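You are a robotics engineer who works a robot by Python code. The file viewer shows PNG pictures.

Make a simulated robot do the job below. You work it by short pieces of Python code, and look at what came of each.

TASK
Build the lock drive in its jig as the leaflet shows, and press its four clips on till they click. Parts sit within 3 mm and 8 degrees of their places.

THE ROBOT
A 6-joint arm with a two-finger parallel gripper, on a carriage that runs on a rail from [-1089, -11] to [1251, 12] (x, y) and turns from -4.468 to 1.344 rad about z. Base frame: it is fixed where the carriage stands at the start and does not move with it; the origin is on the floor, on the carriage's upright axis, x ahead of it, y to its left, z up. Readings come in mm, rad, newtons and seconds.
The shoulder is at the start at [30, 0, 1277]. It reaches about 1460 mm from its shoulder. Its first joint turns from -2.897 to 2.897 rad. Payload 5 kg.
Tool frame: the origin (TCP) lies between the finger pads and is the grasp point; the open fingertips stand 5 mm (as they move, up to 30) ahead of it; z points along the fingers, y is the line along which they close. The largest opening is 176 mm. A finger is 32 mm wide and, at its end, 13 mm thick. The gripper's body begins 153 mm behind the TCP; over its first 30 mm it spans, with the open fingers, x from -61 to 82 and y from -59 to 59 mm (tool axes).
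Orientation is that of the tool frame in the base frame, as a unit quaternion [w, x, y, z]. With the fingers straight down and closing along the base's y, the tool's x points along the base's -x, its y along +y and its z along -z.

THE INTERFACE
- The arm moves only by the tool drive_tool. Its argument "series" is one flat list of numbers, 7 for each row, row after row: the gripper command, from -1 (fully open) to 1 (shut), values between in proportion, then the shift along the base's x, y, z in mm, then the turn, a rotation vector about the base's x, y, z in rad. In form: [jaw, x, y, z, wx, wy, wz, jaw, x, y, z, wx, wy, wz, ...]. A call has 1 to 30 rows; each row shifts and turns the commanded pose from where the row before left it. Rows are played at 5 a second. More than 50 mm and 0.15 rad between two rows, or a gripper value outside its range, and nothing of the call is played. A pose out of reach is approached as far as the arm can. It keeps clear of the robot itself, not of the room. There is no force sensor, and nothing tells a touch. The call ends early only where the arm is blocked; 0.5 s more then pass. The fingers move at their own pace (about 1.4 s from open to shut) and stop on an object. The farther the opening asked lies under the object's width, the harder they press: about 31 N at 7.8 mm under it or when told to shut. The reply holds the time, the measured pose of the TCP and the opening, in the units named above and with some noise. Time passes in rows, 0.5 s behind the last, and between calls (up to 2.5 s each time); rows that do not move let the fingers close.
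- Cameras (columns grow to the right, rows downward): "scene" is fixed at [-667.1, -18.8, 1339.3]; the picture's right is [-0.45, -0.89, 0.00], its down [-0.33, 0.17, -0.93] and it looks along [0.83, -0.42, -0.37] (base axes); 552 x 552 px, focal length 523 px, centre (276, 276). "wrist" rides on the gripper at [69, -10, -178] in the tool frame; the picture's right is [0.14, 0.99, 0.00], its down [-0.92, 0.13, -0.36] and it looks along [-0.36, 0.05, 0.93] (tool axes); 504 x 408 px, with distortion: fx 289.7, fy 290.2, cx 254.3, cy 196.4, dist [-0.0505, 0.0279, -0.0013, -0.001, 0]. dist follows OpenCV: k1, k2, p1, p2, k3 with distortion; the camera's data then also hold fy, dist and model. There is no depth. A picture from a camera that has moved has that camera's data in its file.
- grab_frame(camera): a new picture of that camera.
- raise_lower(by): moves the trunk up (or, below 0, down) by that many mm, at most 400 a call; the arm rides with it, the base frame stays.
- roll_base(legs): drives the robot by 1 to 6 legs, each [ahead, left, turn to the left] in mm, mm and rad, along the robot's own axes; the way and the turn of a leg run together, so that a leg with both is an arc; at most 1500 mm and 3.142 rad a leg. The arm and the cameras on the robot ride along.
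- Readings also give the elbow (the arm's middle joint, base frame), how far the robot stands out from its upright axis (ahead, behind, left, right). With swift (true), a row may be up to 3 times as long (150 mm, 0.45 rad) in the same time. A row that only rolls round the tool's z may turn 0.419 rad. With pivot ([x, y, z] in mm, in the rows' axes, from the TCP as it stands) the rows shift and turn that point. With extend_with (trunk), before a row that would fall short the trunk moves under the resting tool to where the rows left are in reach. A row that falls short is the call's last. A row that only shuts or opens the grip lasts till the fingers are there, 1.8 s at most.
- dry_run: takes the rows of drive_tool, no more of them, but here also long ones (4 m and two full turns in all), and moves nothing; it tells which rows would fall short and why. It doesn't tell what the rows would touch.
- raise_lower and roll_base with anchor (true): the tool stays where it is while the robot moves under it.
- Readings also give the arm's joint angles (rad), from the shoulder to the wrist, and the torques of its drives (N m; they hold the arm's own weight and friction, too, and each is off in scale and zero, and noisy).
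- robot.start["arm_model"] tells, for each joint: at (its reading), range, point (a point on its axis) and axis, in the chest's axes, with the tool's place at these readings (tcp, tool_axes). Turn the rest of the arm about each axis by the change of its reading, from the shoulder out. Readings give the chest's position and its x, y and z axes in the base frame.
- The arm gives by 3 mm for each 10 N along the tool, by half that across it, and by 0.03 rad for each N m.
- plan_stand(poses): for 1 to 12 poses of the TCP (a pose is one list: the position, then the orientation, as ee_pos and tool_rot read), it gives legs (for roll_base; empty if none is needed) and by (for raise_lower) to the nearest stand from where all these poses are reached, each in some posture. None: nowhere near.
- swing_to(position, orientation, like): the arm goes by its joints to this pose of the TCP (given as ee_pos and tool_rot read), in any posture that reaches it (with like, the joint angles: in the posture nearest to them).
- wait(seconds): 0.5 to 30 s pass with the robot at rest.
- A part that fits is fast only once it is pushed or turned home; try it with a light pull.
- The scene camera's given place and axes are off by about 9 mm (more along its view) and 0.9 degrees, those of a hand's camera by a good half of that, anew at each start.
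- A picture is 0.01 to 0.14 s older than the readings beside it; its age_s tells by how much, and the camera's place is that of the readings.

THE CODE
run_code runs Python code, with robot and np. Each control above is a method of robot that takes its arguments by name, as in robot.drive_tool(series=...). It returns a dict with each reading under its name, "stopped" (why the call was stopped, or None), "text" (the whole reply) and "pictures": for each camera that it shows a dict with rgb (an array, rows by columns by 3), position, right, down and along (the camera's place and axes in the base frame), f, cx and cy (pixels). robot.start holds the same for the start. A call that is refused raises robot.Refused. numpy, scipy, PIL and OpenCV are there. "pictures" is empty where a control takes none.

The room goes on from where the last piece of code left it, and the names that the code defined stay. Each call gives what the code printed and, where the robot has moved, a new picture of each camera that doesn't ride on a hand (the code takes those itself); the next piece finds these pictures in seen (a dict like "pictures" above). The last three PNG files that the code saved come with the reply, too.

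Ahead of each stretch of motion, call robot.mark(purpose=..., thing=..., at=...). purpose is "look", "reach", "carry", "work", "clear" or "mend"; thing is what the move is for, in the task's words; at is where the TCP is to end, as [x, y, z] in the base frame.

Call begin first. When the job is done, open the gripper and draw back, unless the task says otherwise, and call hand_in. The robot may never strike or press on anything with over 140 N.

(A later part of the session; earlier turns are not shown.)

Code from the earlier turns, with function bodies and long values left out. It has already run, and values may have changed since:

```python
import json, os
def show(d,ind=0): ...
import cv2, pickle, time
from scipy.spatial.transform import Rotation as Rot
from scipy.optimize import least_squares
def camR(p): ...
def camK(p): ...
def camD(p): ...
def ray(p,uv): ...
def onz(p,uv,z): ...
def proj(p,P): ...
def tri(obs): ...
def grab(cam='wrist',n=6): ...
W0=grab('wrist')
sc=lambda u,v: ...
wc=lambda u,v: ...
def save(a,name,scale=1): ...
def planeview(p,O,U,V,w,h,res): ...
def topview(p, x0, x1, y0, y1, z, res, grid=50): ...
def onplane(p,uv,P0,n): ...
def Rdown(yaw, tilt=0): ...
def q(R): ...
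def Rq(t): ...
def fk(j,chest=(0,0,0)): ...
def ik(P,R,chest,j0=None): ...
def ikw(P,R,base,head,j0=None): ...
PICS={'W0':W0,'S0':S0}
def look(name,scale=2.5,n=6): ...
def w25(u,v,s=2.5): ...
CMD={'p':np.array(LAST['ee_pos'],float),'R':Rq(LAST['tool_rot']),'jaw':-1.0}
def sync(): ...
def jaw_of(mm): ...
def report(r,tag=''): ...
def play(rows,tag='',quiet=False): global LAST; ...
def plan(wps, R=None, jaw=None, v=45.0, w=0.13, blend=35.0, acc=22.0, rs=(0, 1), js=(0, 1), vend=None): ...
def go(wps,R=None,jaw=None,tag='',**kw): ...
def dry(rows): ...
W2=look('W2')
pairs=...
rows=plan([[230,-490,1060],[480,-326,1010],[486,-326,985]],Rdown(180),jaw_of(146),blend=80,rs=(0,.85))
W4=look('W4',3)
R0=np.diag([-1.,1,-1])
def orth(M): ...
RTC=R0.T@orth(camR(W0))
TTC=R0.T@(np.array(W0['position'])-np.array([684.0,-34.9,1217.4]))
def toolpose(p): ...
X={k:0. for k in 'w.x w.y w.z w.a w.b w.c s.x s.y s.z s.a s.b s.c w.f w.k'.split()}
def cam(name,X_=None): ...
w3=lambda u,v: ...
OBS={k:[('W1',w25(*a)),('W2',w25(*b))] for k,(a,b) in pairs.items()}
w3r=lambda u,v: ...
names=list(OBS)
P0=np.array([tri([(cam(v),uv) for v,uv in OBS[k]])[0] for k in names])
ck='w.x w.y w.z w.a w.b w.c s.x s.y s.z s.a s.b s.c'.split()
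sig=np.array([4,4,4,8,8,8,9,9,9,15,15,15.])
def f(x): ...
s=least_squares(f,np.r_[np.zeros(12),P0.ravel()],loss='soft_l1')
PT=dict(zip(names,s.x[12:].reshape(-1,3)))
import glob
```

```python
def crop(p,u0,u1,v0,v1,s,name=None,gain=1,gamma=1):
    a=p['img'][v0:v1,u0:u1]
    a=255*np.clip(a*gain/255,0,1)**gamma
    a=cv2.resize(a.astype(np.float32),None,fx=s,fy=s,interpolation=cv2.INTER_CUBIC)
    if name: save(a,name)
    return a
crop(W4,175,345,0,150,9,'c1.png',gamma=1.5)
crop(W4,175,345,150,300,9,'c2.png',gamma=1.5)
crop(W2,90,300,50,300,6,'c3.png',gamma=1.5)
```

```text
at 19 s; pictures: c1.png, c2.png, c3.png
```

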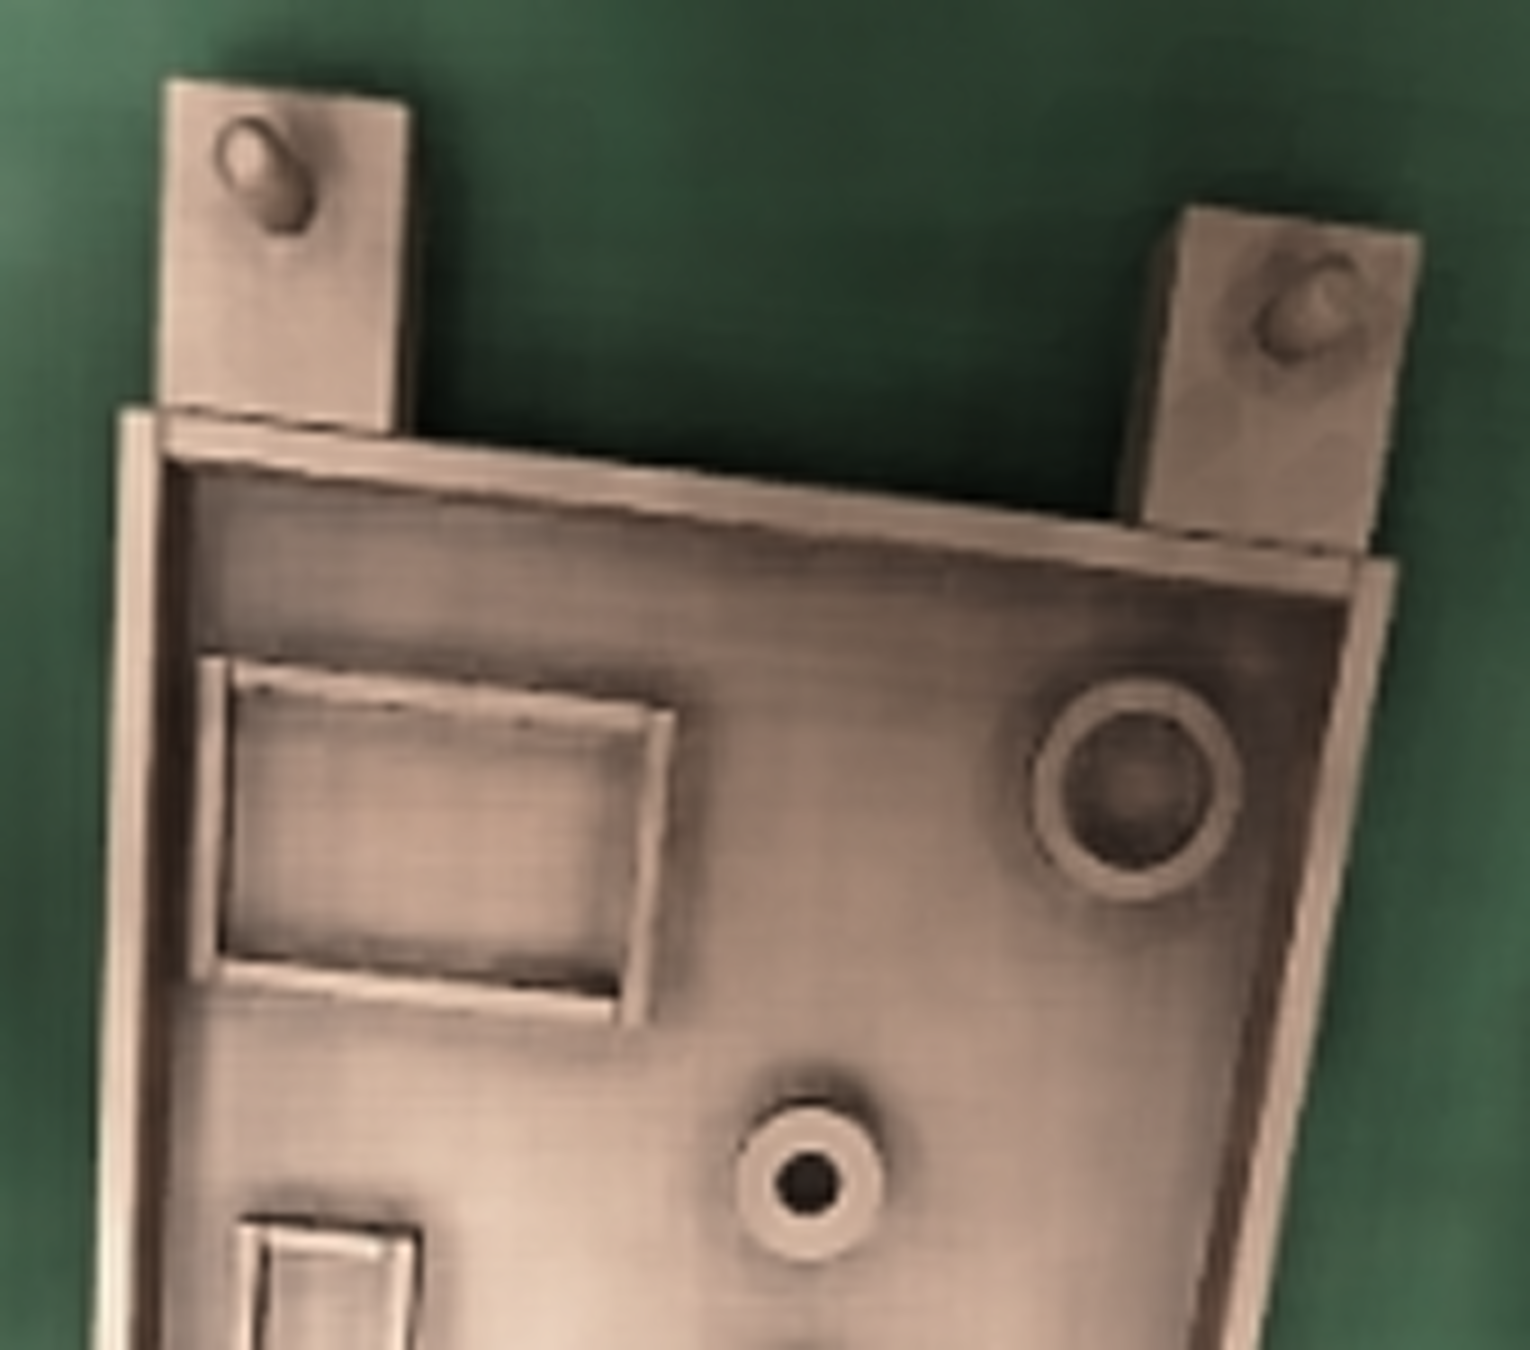

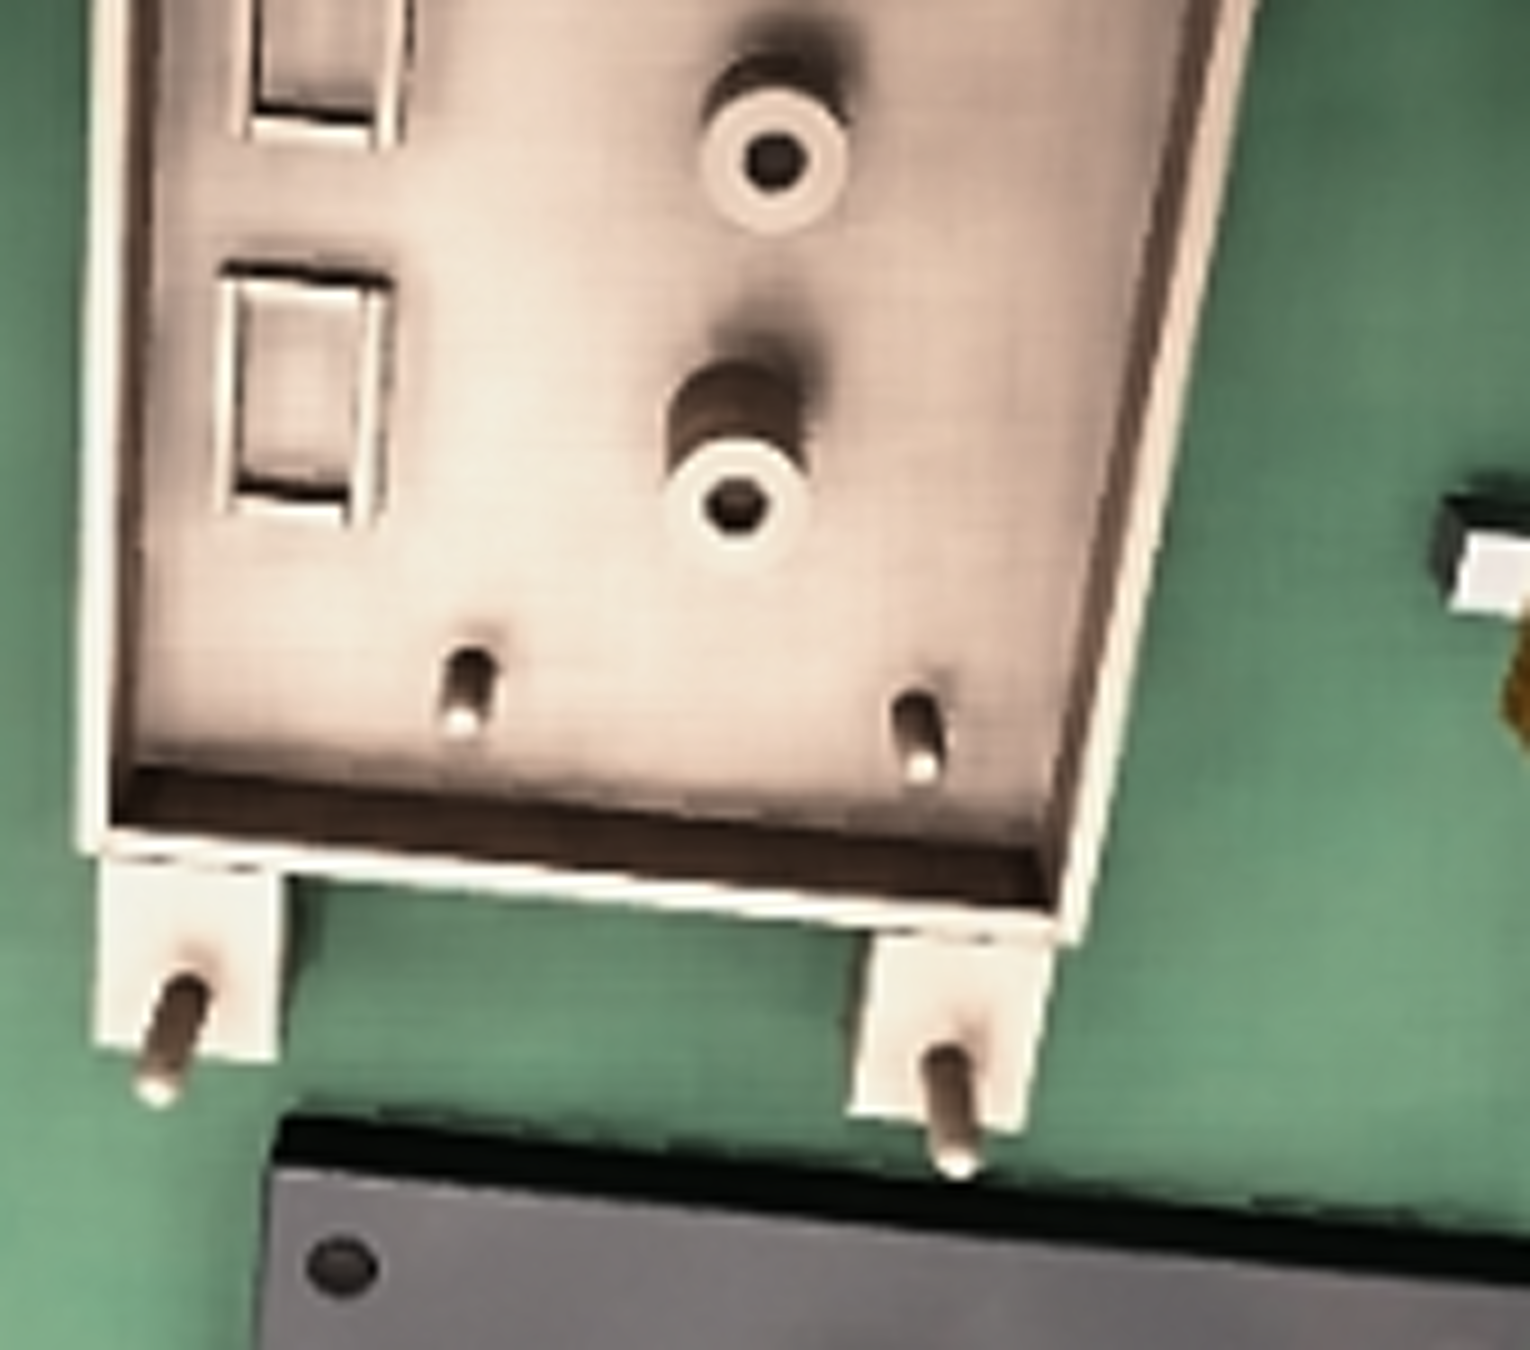

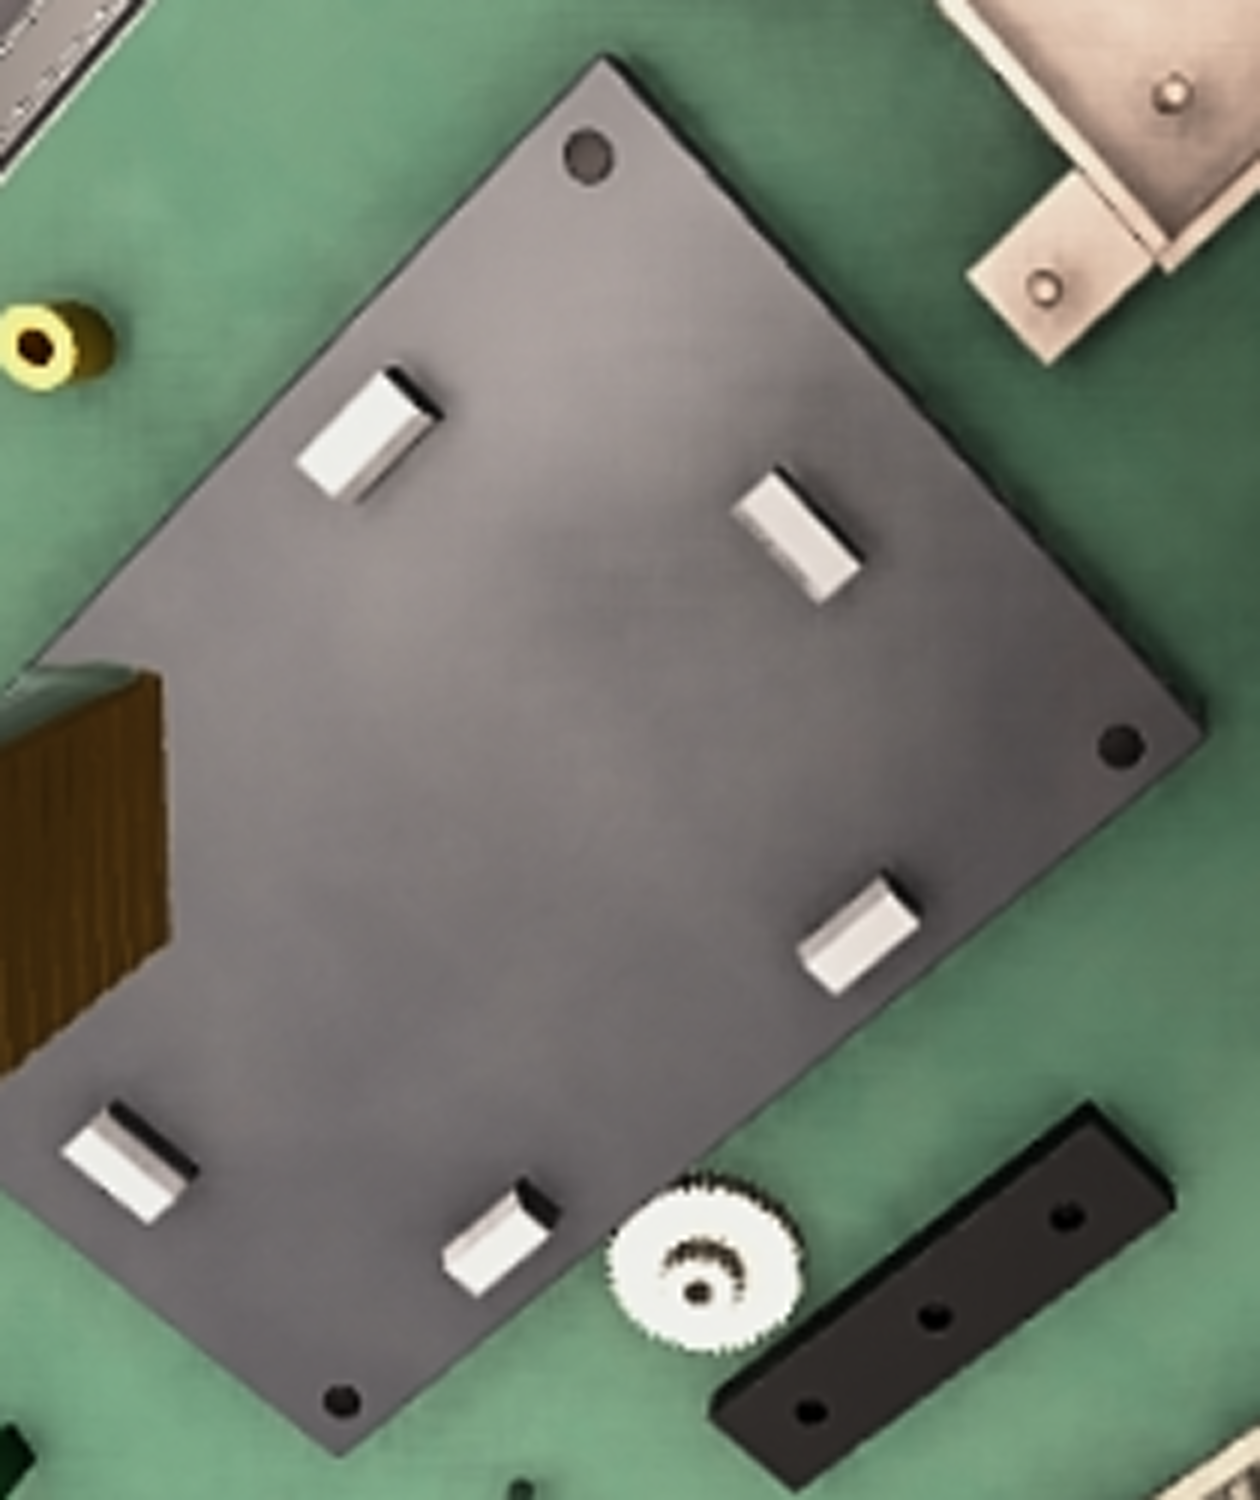

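```python
from scipy.ndimage import map_coordinates, gaussian_filter1d, spline_filter
def seg(a,b,N,n=None,trim=1.5):
    a=np.array(a,float);b=np.array(b,float);L=np.linalg.norm(b-a);T=(b-a)/L
    t=np.linspace(trim,L-trim,n)
    return a+t[:,None]*T,np.tile(T,(n,1)),np.tile(np.array(N,float),(n,1))
def cat(*fs): return tuple(np.concatenate([f[i] for f in fs]) for i in range(3))
def rect(cx,cy,z,L,W,nl,nw,trim=1.5,sides='nsew'):
    x0,x1,y0,y1=cx-L/2,cx+L/2,cy-W/2,cy+W/2;o=[]
    if 'n' in sides:o.append(seg([x0,y1,z],[x1,y1,z],[0,1,0],nl,trim))
    if 's' in sides:o.append(seg([x0,y0,z],[x1,y0,z],[0,-1,0],nl,trim))
    if 'e' in sides:o.append(seg([x1,y0,z],[x1,y1,z],[1,0,0],nw,trim))
    if 'w' in sides:o.append(seg([x0,y0,z],[x0,y1,z],[-1,0,0],nw,trim))
    return cat(*o)
def circ(cx,cy,z,r,n=20,a0=0,a1=360):
    a=np.radians(np.linspace(a0,a1,n,endpoint=(a1-a0)<360));N=np.c_[np.cos(a),np.sin(a),0*a]
    return np.array([cx,cy,z])+r*N,np.c_[-N[:,1],N[:,0],0*a],N
def opose(o,X_=None):
    X_=X if X_ is None else X_
    R=Rot.from_rotvec([np.radians(X_.get(o+'.a',0)),np.radians(X_.get(o+'.b',0)),0]).as_matrix()@Rot.from_euler('z',X_.get(o+'.t',0),degrees=True).as_matrix()
    return np.array([X_[o+'.x'],X_[o+'.y'],X_[o+'.z']]),R
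def setp(o,**kw): X.update({o+'.'+k:float(v) for k,v in kw.items()})
def getp(o): return {k[len(o)+1:]:round(v,2) for k,v in X.items() if k.startswith(o+'.')}
FEAT={}   # name -> (function of X (and the camera's place in the object's frame), polarity)
def lum(p):
    if 'L' not in p:
        p['L']=spline_filter(p['img']@np.array([.299,.587,.114]),3)
    return p['L']
def wfeat(c,o,fn,X_):
    t,R=opose(o,X_)
    if o.startswith('T'):   # held in the tool frame
        t=c['t']+c['Rt']@t;R=c['Rt']@R
    P,T,N=FEAT[fn][0](X_,R.T@(c['position']-t))
    return P@R.T+t,T@R.T,N@R.T
MASK={}
def measure(v,o,fn,rng,thr=6):
    c=cam(v);P,T,N=wfeat(c,o,fn,X);uv=proj(c,P);t=proj(c,P+.1*T)-uv;t/=np.linalg.norm(t,axis=1,keepdims=True)+1e-12
    n=np.c_[t[:,1],-t[:,0]];n*=np.sign(np.sum(n*(proj(c,P+.1*N)-uv),1)+1e-12)[:,None]
    s=np.arange(-rng-1,rng+1.01,.125);L=lum(PICS[v]);h,w=L.shape
    G=0
    for k in(-.7,0,.7):
        q_=uv[:,None]+s[None,:,None]*n[:,None]+k*t[:,None]
        G=G+map_coordinates(L,[q_[...,1],q_[...,0]],order=3,prefilter=False,mode='nearest')/3
    g=-gaussian_filter1d(G,3,axis=1,order=1)*8;pol=FEAT[fn][1]
    g=np.abs(g) if pol==0 else g*pol
    pk=(g[:,1:-1]>=g[:,:-2])&(g[:,1:-1]>g[:,2:])&(np.abs(s[1:-1])<=rng)&(g[:,1:-1]>thr)
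    scv=np.where(pk,g[:,1:-1]*np.exp(-.5*(s[1:-1]/(rng*.7))**2),0);i=scv.argmax(1)+1;r=np.arange(len(P))
    den=g[r,i-1]-2*g[r,i]+g[r,i+1];d=s[i]+.125*.5*(g[r,i-1]-g[r,i+1])/np.where(den==0,-1,den)
    ok=(scv.max(1)>0)&(uv[:,0]>3)&(uv[:,0]<w-4)&(uv[:,1]>3)&(uv[:,1]<h-4)&((P-c['position'])@c['along']>20)
    if v in MASK: ok&=~MASK[v][np.clip(uv[:,1].round().astype(int),0,h-1),np.clip(uv[:,0].round().astype(int),0,w-1)]
    return ok,uv+d[:,None]*n,n,np.minimum(g[r,i]/25,1)
class Track(dict):
    def __init__(s,d): super().__init__(d); s.used=set()
    def __getitem__(s,k): s.used.add(k); return super().__getitem__(k)
    def get(s,k,d=None): s.used.add(k); return super().get(k,d)
def fit(items,free,prior={},rngs=(3,2,1.2,1.),sig=.25,pts=[],verbose=True,thr=6,extra=None):
    # items: (view, object, feature); pts: (view, object, function of X -> local point, uv, sigma)
    free=list(free);idx={k:i for i,k in enumerate(free)}
    def wp(c,o,fn,X_):
        if o is None: return fn(X_)
        t,R=opose(o,X_)
        if o.startswith('T'): t=c['t']+c['Rt']@t;R=c['Rt']@R
        return R@np.array(fn(X_),float)+t
    for rng in rngs:
        M=[measure(v,o,fn,rng,thr) for v,o,fn in items]
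        blocks=[]
        for (v,o,fn),m in zip(items,M):
            if m[0].sum()==0: continue
            def b(X_,c,o=o,fn=fn,m=m):
                ok,e,n,w=m
                return np.sum((proj(c,wfeat(c,o,fn,X_)[0][ok])-e[ok])*n[ok],1)*w[ok]/sig
            blocks.append((v,b,True))
        for v,o,fn,uv,sg in pts:
            blocks.append((v,lambda X_,c,o=o,fn=fn,uv=uv,sg=sg:(proj(c,wp(c,o,fn,X_))[0]-uv)/sg,True))
        for it in range(3):
            Hs=np.zeros((len(free),)*2);gr=np.zeros(len(free));rs=[];CC={}
            for v,b,rob in blocks:
                if v not in CC:
                    T_=Track(X);c0=cam(v,T_);CC[v]=(c0,{k:cam(v,{**X,k:X[k]+1e-3}) for k in T_.used if k in idx})
                c0,cd=CC[v];T_=Track(X);r0=b(T_,c0);ks=[k for k in set(T_.used)|set(cd) if k in idx];rs.append(r0)
                if not ks: continue
                J=np.array([(b({**X,k:X[k]+1e-3} if k in T_.used else X,cd.get(k,c0))-r0)/1e-3 for k in ks]).T
                w=1/(1+(r0/(1.5*max(1,rng)))**2);ii=[idx[k] for k in ks]
                Hs[np.ix_(ii,ii)]+=J.T@(J*w[:,None]);gr[ii]+=J.T@(r0*w)
            if extra:
                T_=Track(X);r0=np.array(extra(T_));ks=[k for k in T_.used if k in idx]
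                J=np.array([(np.array(extra({**X,k:X[k]+1e-3}))-r0)/1e-3 for k in ks]).T;ii=[idx[k] for k in ks]
                Hs[np.ix_(ii,ii)]+=J.T@J;gr[ii]+=J.T@r0
            for k,(m_,s_) in prior.items():
                if k in idx: Hs[idx[k],idx[k]]+=1/s_**2;gr[idx[k]]+=(X[k]-m_)/s_**2
            Hs+=np.eye(len(free))*1e-3
            dx=-np.linalg.solve(Hs,gr)
            for k,d in zip(free,dx): X[k]+=d
    sd=dict(zip(free,np.sqrt(np.diag(np.linalg.inv(Hs)))));rs=np.concatenate(rs)
    if verbose: print('n',len(rs),'mad px %.3f'%(1.48*np.median(np.abs(rs))*sig),' '.join('%s=%.2f(%.2f)'%(k,X[k],sd[k]) for k in free if verbose is True or any(k.startswith(z) for z in verbose)))
    return sd
def overlay(v,items,box=None,s=6,name=None,gamma=1,gain=1,meas=False,marks=[]):
    c=cam(v);its=[(o,fn) for vv,o,fn in items if vv==v]
    UV=[proj(c,wfeat(c,o,fn,X)[0]) for o,fn in its];h,w=PICS[v]['img'].shape[:2]
    if box is None:
        A=np.concatenate(UV);box=(max(0,int(A[:,0].min())-8),min(w,int(A[:,0].max())+8),max(0,int(A[:,1].min())-8),min(h,int(A[:,1].max())+8))
    a=np.clip(crop(PICS[v],*box,s,gamma=gamma,gain=gain),0,255).astype(np.uint8).copy()
    px=lambda u:(int(round(((u[0]-box[0]+.5)*s-.5)*8)),int(round(((u[1]-box[2]+.5)*s-.5)*8)))
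    for (o,fn),uv in zip(its,UV):
        ok=measure(v,o,fn,1.)[0]
        for u,k in zip(uv,ok):
            if np.all(np.abs(u)<2000): cv2.circle(a,px(u),12,(0,255,255) if k else (255,0,0),-1,cv2.LINE_AA,3)
    for P in marks: cv2.drawMarker(a,tuple(x//8 for x in px(proj(c,P)[0])),(255,0,255),cv2.MARKER_CROSS,12,1)
    if name: save(a,name)
    return a
def viewfree(v,sp=.8,sr=2.5):
    for k in 'xyzabc': X.setdefault(v+'.'+k,0.)
    return {v+'.'+k:(0,sp if k in 'xyz' else sr) for k in 'xyzabc'}
def fingermask(v):
    a=PICS[v]['img'];hsv=cv2.cvtColor(np.clip(a,0,255).astype(np.uint8),cv2.COLOR_RGB2HSV)
    m=((hsv[...,0]>12)&(hsv[...,0]<27)&(hsv[...,1]>140)).astype(np.uint8)
    m=cv2.morphologyEx(m,cv2.MORPH_OPEN,np.ones((3,3)))
    n,lab,st,_=cv2.connectedComponentsWithStats(m);m=np.isin(lab,[i for i in range(1,n) if st[i,4]>500]).astype(np.uint8)
    m=cv2.dilate(m,np.ones((7,7)));m[385:]=1
    MASK[v]=m>0
for v in ['W0','W1','W2','W3','W4']: fingermask(v)
# first guesses of the shapes
c4=cam('W4');c2=cam('W2');c1=cam('W1')
z9=lambda u,v,v0=0:(175+(u+.5)/9-.5,v0+(v+.5)/9-.5)
z6=lambda u,v:(90+(u+.5)/6-.5,50+(v+.5)/6-.5)
print('rim',[tri([(c4,z9(80,852,150)),(c1,w25(556,81))]),tri([(c4,z9(1082,945,150)),(c2,z6(1168,272))])])
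for z in (898,):
  for n,uv in dict(c1=z9(122,408),c2=z9(1398,563),c3=z9(1082,945,150),c4=z9(80,852,150),e1=z9(168,80),e2=z9(410,102),e3=z9(1186,207),e4=z9(1422,236),e5=z9(95,1045,150),e6=z9(277,1062,150),e7=z9(850,1113,150),e8=z9(1024,1130,150)).items(): print(n,onz(c4,uv,z))
for n,uv in dict(a=z6(605,54),b=z6(1205,738),c=z6(340,1458)).items(): print('jig',n,onz(c2,uv,892))
for n,uv in dict(a=z6(296,460),b=z6(386,371),c=z6(420,402),d=z6(776,471),e=z6(862,566),f=z6(828,592),g=z6(920,920),h=z6(836,997),i=z6(62,1152),j=z6(150,1224),k=z6(476,1297),l=z6(552,1232)).items(): print('stop',n,onz(c2,uv,900))
for n,uv in dict(a=z6(1090,1115),b=z6(1175,1208),c=z6(795,1493),d=z6(711,1415)).items(): print('bar',n,onz(c2,uv,891))
```

```text
rim [(array([ 397.97, -268.63,  899.51]), [array([0.3, 0. ]), array([-0.1, -0.2])]), (array([ 401.13, -386.68,  898.99]), [array([-0.2,  0. ]), array([0.2, 0.1])])]
c1 [ 586.44 -262.19  898.  ]
c2 [ 589.98 -381.37  898.  ]
c3 [ 400.56 -387.15  898.  ]
c4 [ 396.99 -268.02  898.  ]
e1 [ 613.21 -264.63  898.  ]
e2 [ 614.41 -286.02  898.  ]
e3 [ 615.98 -355.87  898.  ]
e4 [ 616.82 -377.48  898.  ]
e5 [ 370.17 -271.05  898.  ]
e6 [ 370.84 -293.18  898.  ]
e7 [ 373.02 -363.46  898.  ]
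e8 [ 373.37 -385.16  898.  ]
jig a [ 350.43 -294.16  892.  ]
jig b [ 351.43 -460.14  892.  ]
jig c [  85.03 -463.97  892.  ]
stop a [ 259.56 -305.66  900.  ]
stop b [ 283.98 -306.1   900.  ]
stop c [ 284.56 -313.91  900.  ]
stop d [ 324.74 -365.84  900.  ]
stop e [ 324.76 -389.18  900.  ]
stop f [ 316.61 -388.57  900.  ]
stop g [ 284.96 -449.59  900.  ]
stop h [ 260.48 -450.94  900.  ]
stop i [ 108.75 -367.85  900.  ]
stop j [ 108.99 -391.94  900.  ]
stop k [ 149.71 -451.97  900.  ]
stop l [ 174.95 -451.44  900.  ]
bar a [ 279.33 -510.58  891.  ]
bar b [ 278.49 -541.12  891.  ]
bar c [ 159.7  -543.11  891.  ]
bar d [ 160.69 -513.41  891.  ]
at 19 s; pictures: none, as the robot has not moved
```

```python
setp('J',x=217.5,y=-378.5,z=892,t=.5,L=266,W=166,hx=120,hy=73.3,hr=4,sh=8,sx=107.5,sy=72,sl=24,sw=8,so=55,th=10)
setp('B',x=219.3,y=-527.3,z=891,t=1,L=119,W=30,hx=40,hr=3)
setp('H0',x=493.5,y=-324.7,z=899,t=1.7); setp('H',L=188,W=118,w=4,ex=121.5,e0=35,e1=57,ez=0,px=112,py=46)
def vis_sides(cp,cx,cy,L,W,far):
    s=''
    for k,f in (('n',cp[1]>cy+W/2),('s',cp[1]<cy-W/2),('e',cp[0]>cx+L/2),('w',cp[0]<cx-L/2)):
        if f!=far: s+=k
    return s
FEAT['Jtop']=(lambda X,cp:rect(0,0,0,X['J.L'],X['J.W'],50,32,3),0)
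FEAT['Jholes']=(lambda X,cp:cat(*[circ(a*X['J.hx'],b*X['J.hy'],0,X['J.hr'],12) for a in(-1,1) for b in(-1,1)]),-1)
def jstops(X,cp):
    o=[];z=X['J.sh'];l=X['J.sl'];w=X['J.sw']
    for a in(-1,1):
        o.append(rect(a*(X['J.sx']-w/2),0,z,w,l,3,8,1.8,'ns'+('e' if a>0 else 'w')))
        for b in(-1,1): o.append(rect(a*X['J.so'],b*(X['J.sy']-w/2),z,l,w,8,3,1.8,'ew'+('n' if b>0 else 's')))
    return cat(*o)
FEAT['Jstops']=(jstops,1)
FEAT['Bholes']=(lambda X,cp:cat(*[circ(a*X['B.hx'],0,0,X['B.hr'],10) for a in(-1,0,1)]),-1)
FEAT['Btop']=(lambda X,cp:rect(0,0,0,X['B.L'],X['B.W'],24,7,2,vis_sides(cp,0,0,119,30,True)),-1)
FEAT['Hout']=(lambda X,cp:cat(rect(0,0,0,X['H.L'],X['H.W'],45,1,3,'ns'),rect(0,0,0,X['H.L'],62,1,14,1,'ew')),1)
FEAT['Hin']=(lambda X,cp:rect(0,0,0,X['H.L']-2*X['H.w'],X['H.W']-2*X['H.w'],45,28,3),-1)
def hears(X,cp):
    o=[];L=X['H.ex']-X['H.L']/2
    for a in(-1,1):
        for b in(-1,1): o.append(rect(a*(X['H.ex']-L/2),b*(X['H.e0']+X['H.e1'])/2,X['H.ez'],L,X['H.e1']-X['H.e0'],7,6,2,'ns'+('e' if a>0 else 'w')))
    return cat(*o)
FEAT['Hears']=(hears,1)
t,R=opose('H0')
for n,a,b in [('b1',z9(808,1183),w25(784,22)),('b2',z9(775,160,150),w25(744,62)),('b3',z9(735,505,150),w25(702,103)),('cap',z9(1137,790),w25(866,10)),('p1',z9(461,718,150),w25(628,114)),('p2',z9(921,765,150),w25(685,182))]:
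    P,e=tri([(c4,a),(c1,b)]); print(n,R.T@(P-t),e)
```

```text
b1 [ 30.28 -11.33  -8.58] [array([-0.4,  0. ]), array([0.2, 0.2])]
b2 [ -2.94 -11.57  -1.49] [array([-0.4,  0. ]), array([0.2, 0.2])]
b3 [-38.08 -11.34   9.34] [array([-0.2,  0. ]), array([0.1, 0.1])]
cap [ 72.08 -39.82 -12.1 ] [array([-0.3,  0.1]), array([0.1, 0.1])]
p1 [-73.92  16.18  -4.25] [array([ 0.2, -0. ]), array([-0.1, -0.1])]
p2 [-74.1  -37.48  -3.72] [array([-0.1,  0. ]), array([0., 0.])]
at 19 s; pictures: none, as the robot has not moved
```

```python
setp('H',b1x=30.3,b2x=-3,b3x=-38,by=-11.5,b1z=-8.5,b2z=-1,b3z=8,bhr=3,bR=7,cx=72,cy=-40,cz=-10,cr=7,cR=10)
FEAT['Hbh']=(lambda X,cp:cat(*[circ(X['H.b%dx'%i],X['H.by'],X['H.b%dz'%i],X['H.bhr'],16) for i in(1,2,3)]),-1)
FEAT['HbR']=(lambda X,cp:cat(*[circ(X['H.b%dx'%i],X['H.by'],X['H.b%dz'%i],X['H.bR'],24) for i in(1,2,3)]),1)
FEAT['Hcap']=(lambda X,cp:circ(X['H.cx'],X['H.cy'],X['H.cz'],X['H.cr'],24),-1)
FEAT['HcapR']=(lambda X,cp:circ(X['H.cx'],X['H.cy'],X['H.cz'],X['H.cR'],24),1)
PICS['S1']=grab('scene',10)
items=[]
for v in ['W1','W2','W4']:
    items+=[(v,'J',f) for f in('Jtop','Jholes','Jstops')]+[(v,'B',f) for f in('Bholes','Btop')]
for v in ['W0','W1','W2','W4']:
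    items+=[(v,'H0',f) for f in('Hout','Hin','Hears','Hbh','HbR','Hcap','HcapR')]
items+=[('S0','J','Jtop'),('S0','J','Jholes'),('S0','J','Jstops')]
prior={'w.'+k:(0,5) for k in 'xyz'};prior.update({'w.'+k:(0,9) for k in 'abc'});prior.update({'s.'+k:(0,10) for k in 'xyz'});prior.update({'s.'+k:(0,16) for k in 'abc'})
for v in ['W0','W1','W2','W3','W4']: prior.update(viewfree(v))
pts=[]
for k in ['LL','LR','TL','TR','pinA','blue','cap','y1','y2','g1','g3']:
    setp('P'+k,x=PT[k][0],y=PT[k][1],z=PT[k][2])
    pts+=[(v,'P'+k,lambda X:[0,0,0],np.array(uv),.4) for v,uv in OBS[k]]
shape=[k for k in X if k[0] in 'JBHP' and k not in('J.th','J.sw')]
prior.update({k:(X[k],3) for k in shape})
t0=time.time()
sd=fit(items,list(prior),prior,pts=pts,rngs=(2.5,2,1.5,1,1),verbose=('w.','s.','J','B','H','W'));print(time.time()-t0)
overlay('W4',items,s=4,name='o1.png');overlay('W2',items,s=4,name='o2.png');overlay('W0',items,box=(20,140,0,80),s=8,name='o3.png');
```

```text
n 2303 mad px 0.162 w.x=4.38(0.69) w.y=8.33(0.68) w.z=-0.67(0.87) w.a=3.72(1.44) w.b=9.73(1.52) w.c=-1.47(1.76) s.x=-1.99(1.71) s.y=-1.31(1.87) s.z=-1.65(1.31) s.a=-3.25(0.90) s.b=19.19(0.64) s.c=-4.56(1.66) W0.x=0.02(0.75) W0.y=0.25(0.75) W0.z=-0.10(0.74) W0.a=0.98(1.93) W0.b=-0.56(2.30) W0.c=-1.89(1.58) W1.x=0.13(0.49) W1.y=-1.08(0.52) W1.z=-0.29(0.48) W1.a=-0.96(1.57) W1.b=2.79(1.50) W1.c=0.52(1.21) W2.x=-0.34(0.44) W2.y=0.20(0.45) W2.z=0.64(0.43) W2.a=2.77(1.46) W2.b=-1.13(1.45) W2.c=0.15(1.21) W3.x=-0.14(0.65) W3.y=0.25(0.67) W3.z=-0.62(0.59) W3.a=0.12(2.33) W3.b=-0.02(1.95) W3.c=-0.90(1.89) W4.x=0.30(0.57) W4.y=0.40(0.58) W4.z=0.10(0.45) W4.a=-1.37(1.48) W4.b=-1.07(1.51) W4.c=1.90(1.21) J.x=216.57(0.53) J.y=-378.98(0.54) J.z=891.21(0.77) J.t=0.58(0.09) J.L=268.25(0.40) J.W=167.97(0.24) J.hx=119.81(0.19) J.hy=73.71(0.12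) J.hr=4.42(0.04) J.sh=9.93(0.07) J.sx=107.66(0.17) J.sy=72.48(0.11) J.sl=24.18(0.09) J.so=54.98(0.10) B.x=218.29(0.58) B.y=-528.08(0.58) B.z=889.72(0.82) B.t=0.55(0.12) B.L=119.16(0.35) B.W=29.66(0.19) B.hx=39.84(0.11) B.hr=3.39(0.05) H0.x=493.48(0.51) H0.y=-325.15(0.51) H0.z=900.13(0.78) H0.t=1.67(0.09) H.L=188.52(0.28) H.W=119.16(0.18) H.w=3.72(0.02) H.ex=121.07(0.18) H.e0=34.88(0.06) H.e1=56.59(0.09) H.ez=0.12(0.19) H.px=112.00(2.99) H.py=46.00(2.99) H.b1x=29.86(0.07) H.b2x=-2.91(0.07) H.b3x=-38.59(0.08) H.by=-12.01(0.04) H.b1z=-6.82(0.32) H.b2z=1.29(0.26) H.b3z=9.63(0.17) H.bhr=3.15(0.03) H.bR=7.67(0.03) H.cx=71.56(0.12) H.cy=-39.87(0.09) H.cz=-9.21(0.37) H.cr=7.49(0.04) H.cR=10.29(0.05)
10.083030939102173
at 19 s; pictures: o1.png, o2.png, o3.png
```

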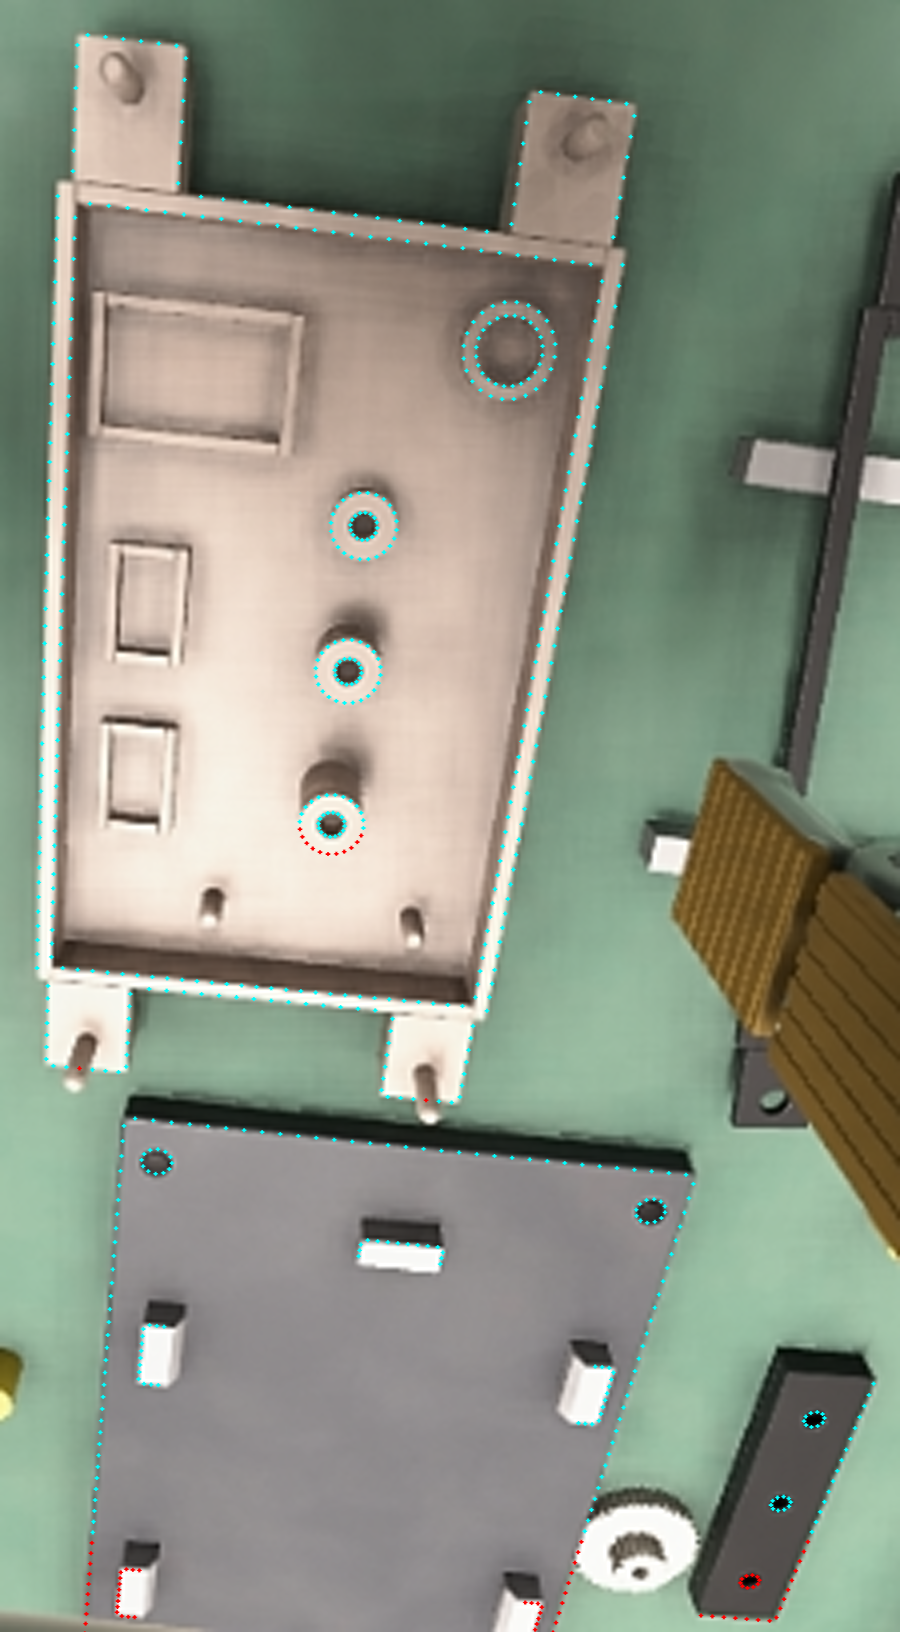

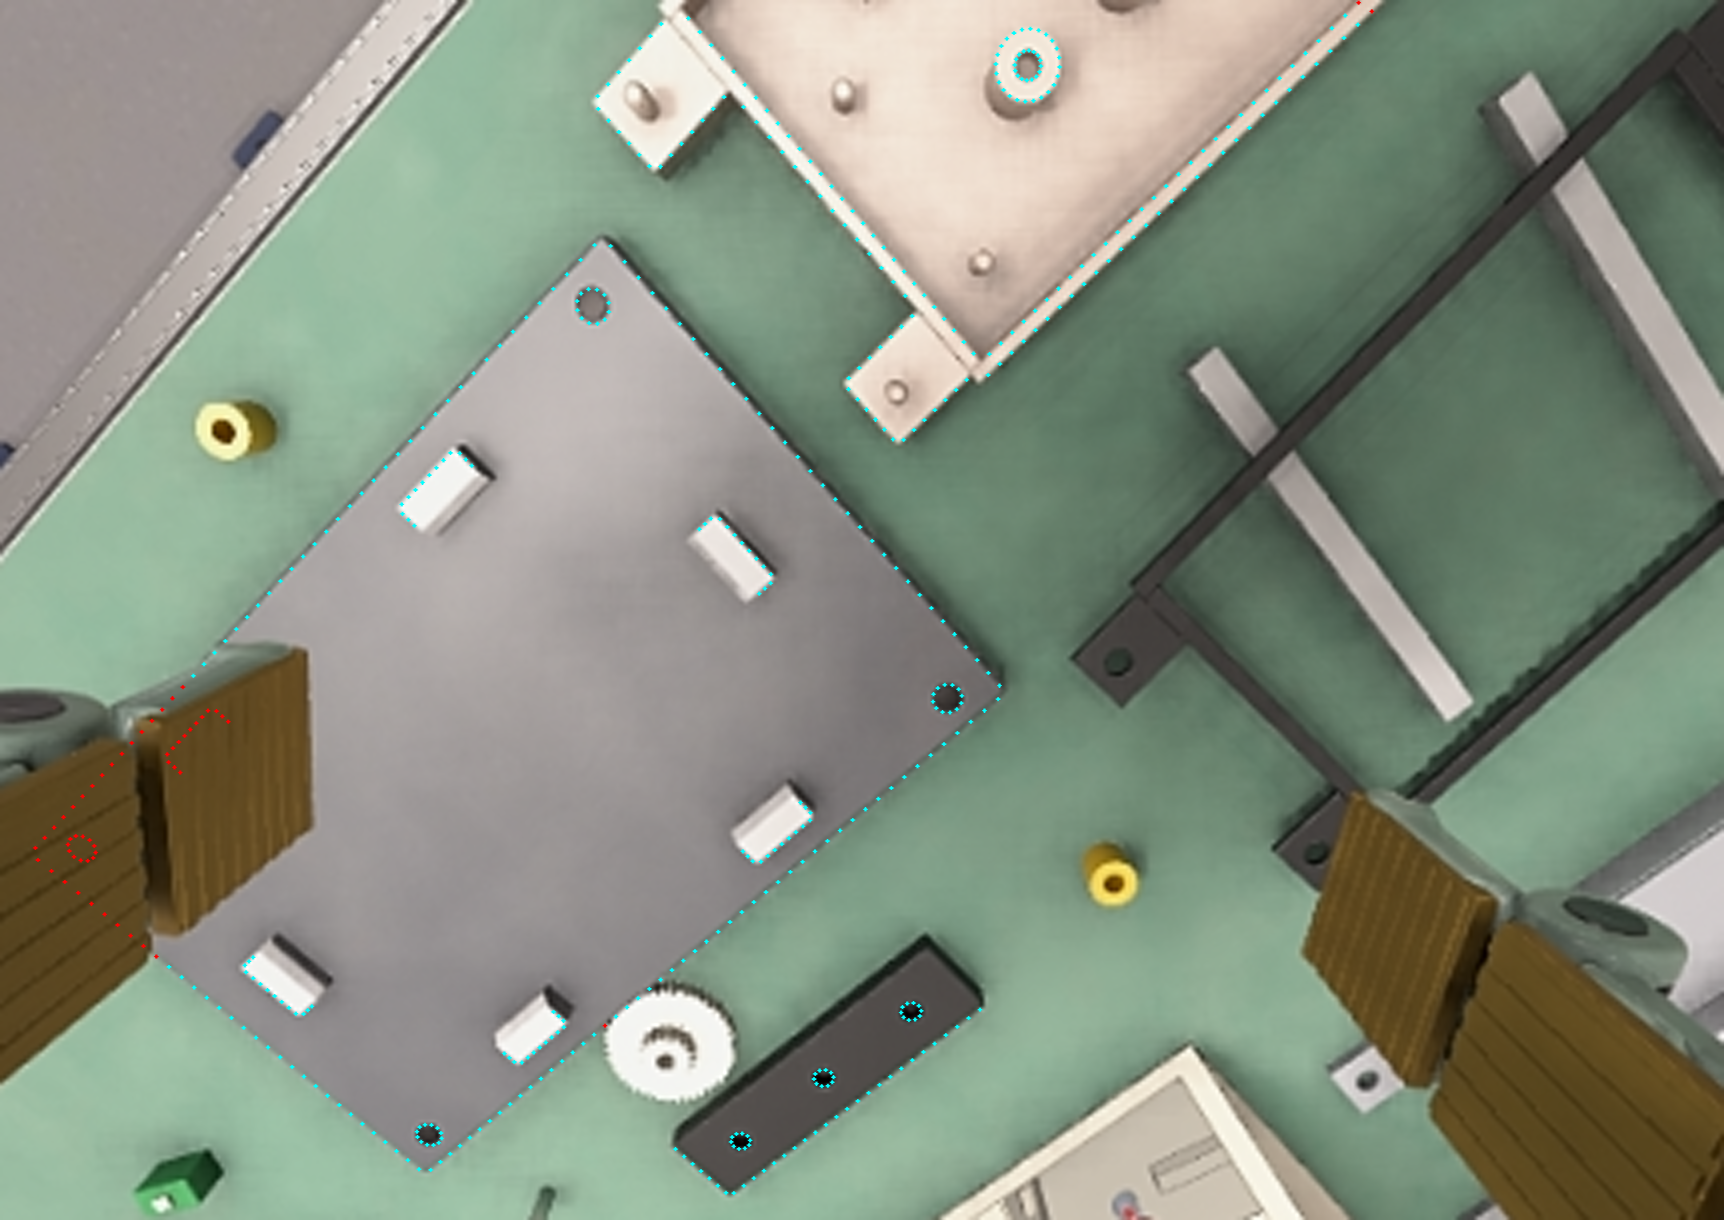

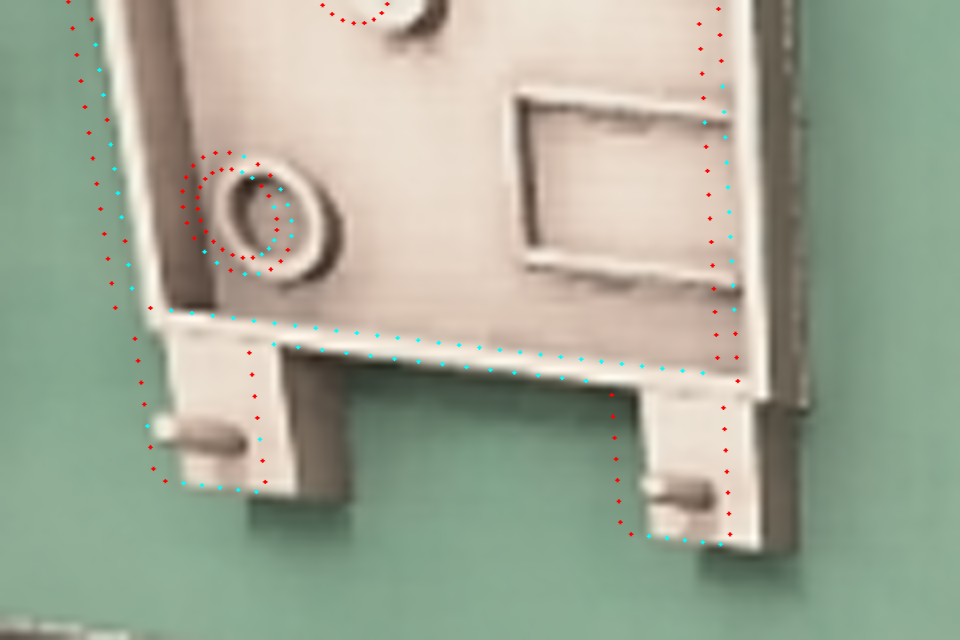

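```python
z8=lambda u,v:np.array((20+(u+.5)/8-.5,(v+.5)/8-.5))
ptsW0=[('W0','H0',lambda X:[X['H.ex'],-X['H.e1'],0],z8(184,485),.3),('W0','H0',lambda X:[X['H.ex'],-X['H.e0'],0],z8(298,495),.3),('W0','H0',lambda X:[X['H.ex'],X['H.e0'],0],z8(651,538),.3),('W0','H0',lambda X:[X['H.ex'],X['H.e1'],0],z8(761,549),.3),('W0','H0',lambda X:[X['H.L']/2,-X['H.W']/2,0],z8(148,327),.3),('W0','H0',lambda X:[X['H.L']/2,X['H.W']/2,0],z8(770,402),.3)]
it2=[i for i in items if i[0]!='W0']
fit(it2,list(prior),prior,pts=pts+ptsW0,rngs=(1.5,1),verbose=('w.','W'))
sd=fit(items,list(prior),prior,pts=pts,rngs=(1.5,1,1),verbose=('w.','s.','J','B','H','W'))
overlay('W0',items,box=(20,140,0,80),s=8,name='o3.png');
a=np.concatenate([crop(W2,60,130,150,245,9),crop(W2,355,425,185,280,9)],1);save(a*1.2,'c1.png')
a=np.concatenate([crop(W4,90,160,150,245,9),crop(W4,330,400,175,270,9)],1);save(a*1.2,'c2.png')
```

```text
n 2225 mad px 0.158 w.x=4.55(0.70) w.y=6.61(0.70) w.z=-1.64(0.88) w.a=3.65(1.47) w.b=10.41(1.53) w.c=-3.40(1.77) W0.x=-0.04(0.75) W0.y=-0.45(0.75) W0.z=-0.07(0.76) W0.a=-0.43(1.97) W0.b=0.00(2.33) W0.c=0.29(2.01) W1.x=0.21(0.50) W1.y=-1.13(0.52) W1.z=0.16(0.49) W1.a=-1.15(1.58) W1.b=2.22(1.51) W1.c=0.15(1.26) W2.x=-0.01(0.44) W2.y=0.18(0.45) W2.z=0.52(0.43) W2.a=2.55(1.46) W2.b=-1.25(1.45) W2.c=-0.22(1.26) W3.x=0.38(0.65) W3.y=0.04(0.67) W3.z=-0.61(0.59) W3.a=-0.21(2.33) W3.b=-1.15(1.95) W3.c=-0.91(1.91) W4.x=0.10(0.57) W4.y=0.60(0.58) W4.z=-0.14(0.45) W4.a=-1.21(1.49) W4.b=-0.53(1.52) W4.c=1.36(1.26)
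n 2395 mad px 0.155 w.x=4.57(0.65) w.y=6.20(0.58) w.z=-1.70(0.87) w.a=3.36(1.38) w.b=10.10(1.46) w.c=-3.75(1.72) s.x=-6.86(1.57) s.y=-0.89(1.85) s.z=-0.47(1.30) s.a=-3.33(0.90) s.b=19.21(0.64) s.c=-2.26(1.62) W0.x=0.02(0.75) W0.y=-0.56(0.75) W0.z=-0.34(0.72) W0.a=0.90(1.68) W0.b=-0.04(2.06) W0.c=-1.19(1.44) W1.x=0.33(0.49) W1.y=-1.13(0.51) W1.z=0.26(0.47) W1.a=-0.72(1.55) W1.b=2.57(1.46) W1.c=0.64(1.19) W2.x=0.00(0.44) W2.y=0.20(0.45) W2.z=0.59(0.43) W2.a=2.85(1.43) W2.b=-1.23(1.42) W2.c=0.28(1.19) W3.x=0.45(0.65) W3.y=0.03(0.67) W3.z=-0.60(0.59) W3.a=-0.18(2.33) W3.b=-1.26(1.94) W3.c=-0.73(1.90) W4.x=0.06(0.57) W4.y=0.64(0.58) W4.z=-0.05(0.44) W4.a=-0.52(1.43) W4.b=-0.33(1.46) W4.c=1.81(1.19) J.x=215.35(0.51) J.y=-377.69(0.51) J.z=890.94(0.77) J.t=0.72(0.08) J.L=269.12(0.37) J.W=168.51(0.22) J.hx=120.19(0.17) J.hy=73.98(0.11) J.hr=4.44(0.04) J.sh=9.98(0.07) J.sx=108.00(0.16) J.sy=72.75(0.10) J.sl=24.27(0.09) J.so=55.13(0.10) B.x=217.44(0.57) B.y=-527.28(0.58) B.z=889.51(0.82) B.t=0.68(0.12) B.L=119.51(0.34) B.W=29.76(0.19) B.hx=39.97(0.11) B.hr=3.40(0.05) H0.x=493.17(0.49) H0.y=-322.97(0.43) H0.z=899.78(0.77) H0.t=1.81(0.08) H.L=189.39(0.26) H.W=119.70(0.16) H.w=3.74(0.02) H.ex=121.60(0.16) H.e0=35.00(0.06) H.e1=56.82(0.08) H.ez=0.23(0.14) H.px=112.00(2.99) H.py=46.00(2.99) H.b1x=29.99(0.07) H.b2x=-2.94(0.06) H.b3x=-38.78(0.07) H.by=-12.06(0.04) H.b1z=-6.95(0.30) H.b2z=1.20(0.25) H.b3z=9.62(0.17) H.bhr=3.17(0.03) H.bR=7.71(0.03) H.cx=71.89(0.11) H.cy=-40.08(0.08) H.cz=-9.54(0.19) H.cr=7.49(0.04) H.cR=10.34(0.04)
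at 19 s; pictures: o3.png, c1.png, c2.png
```

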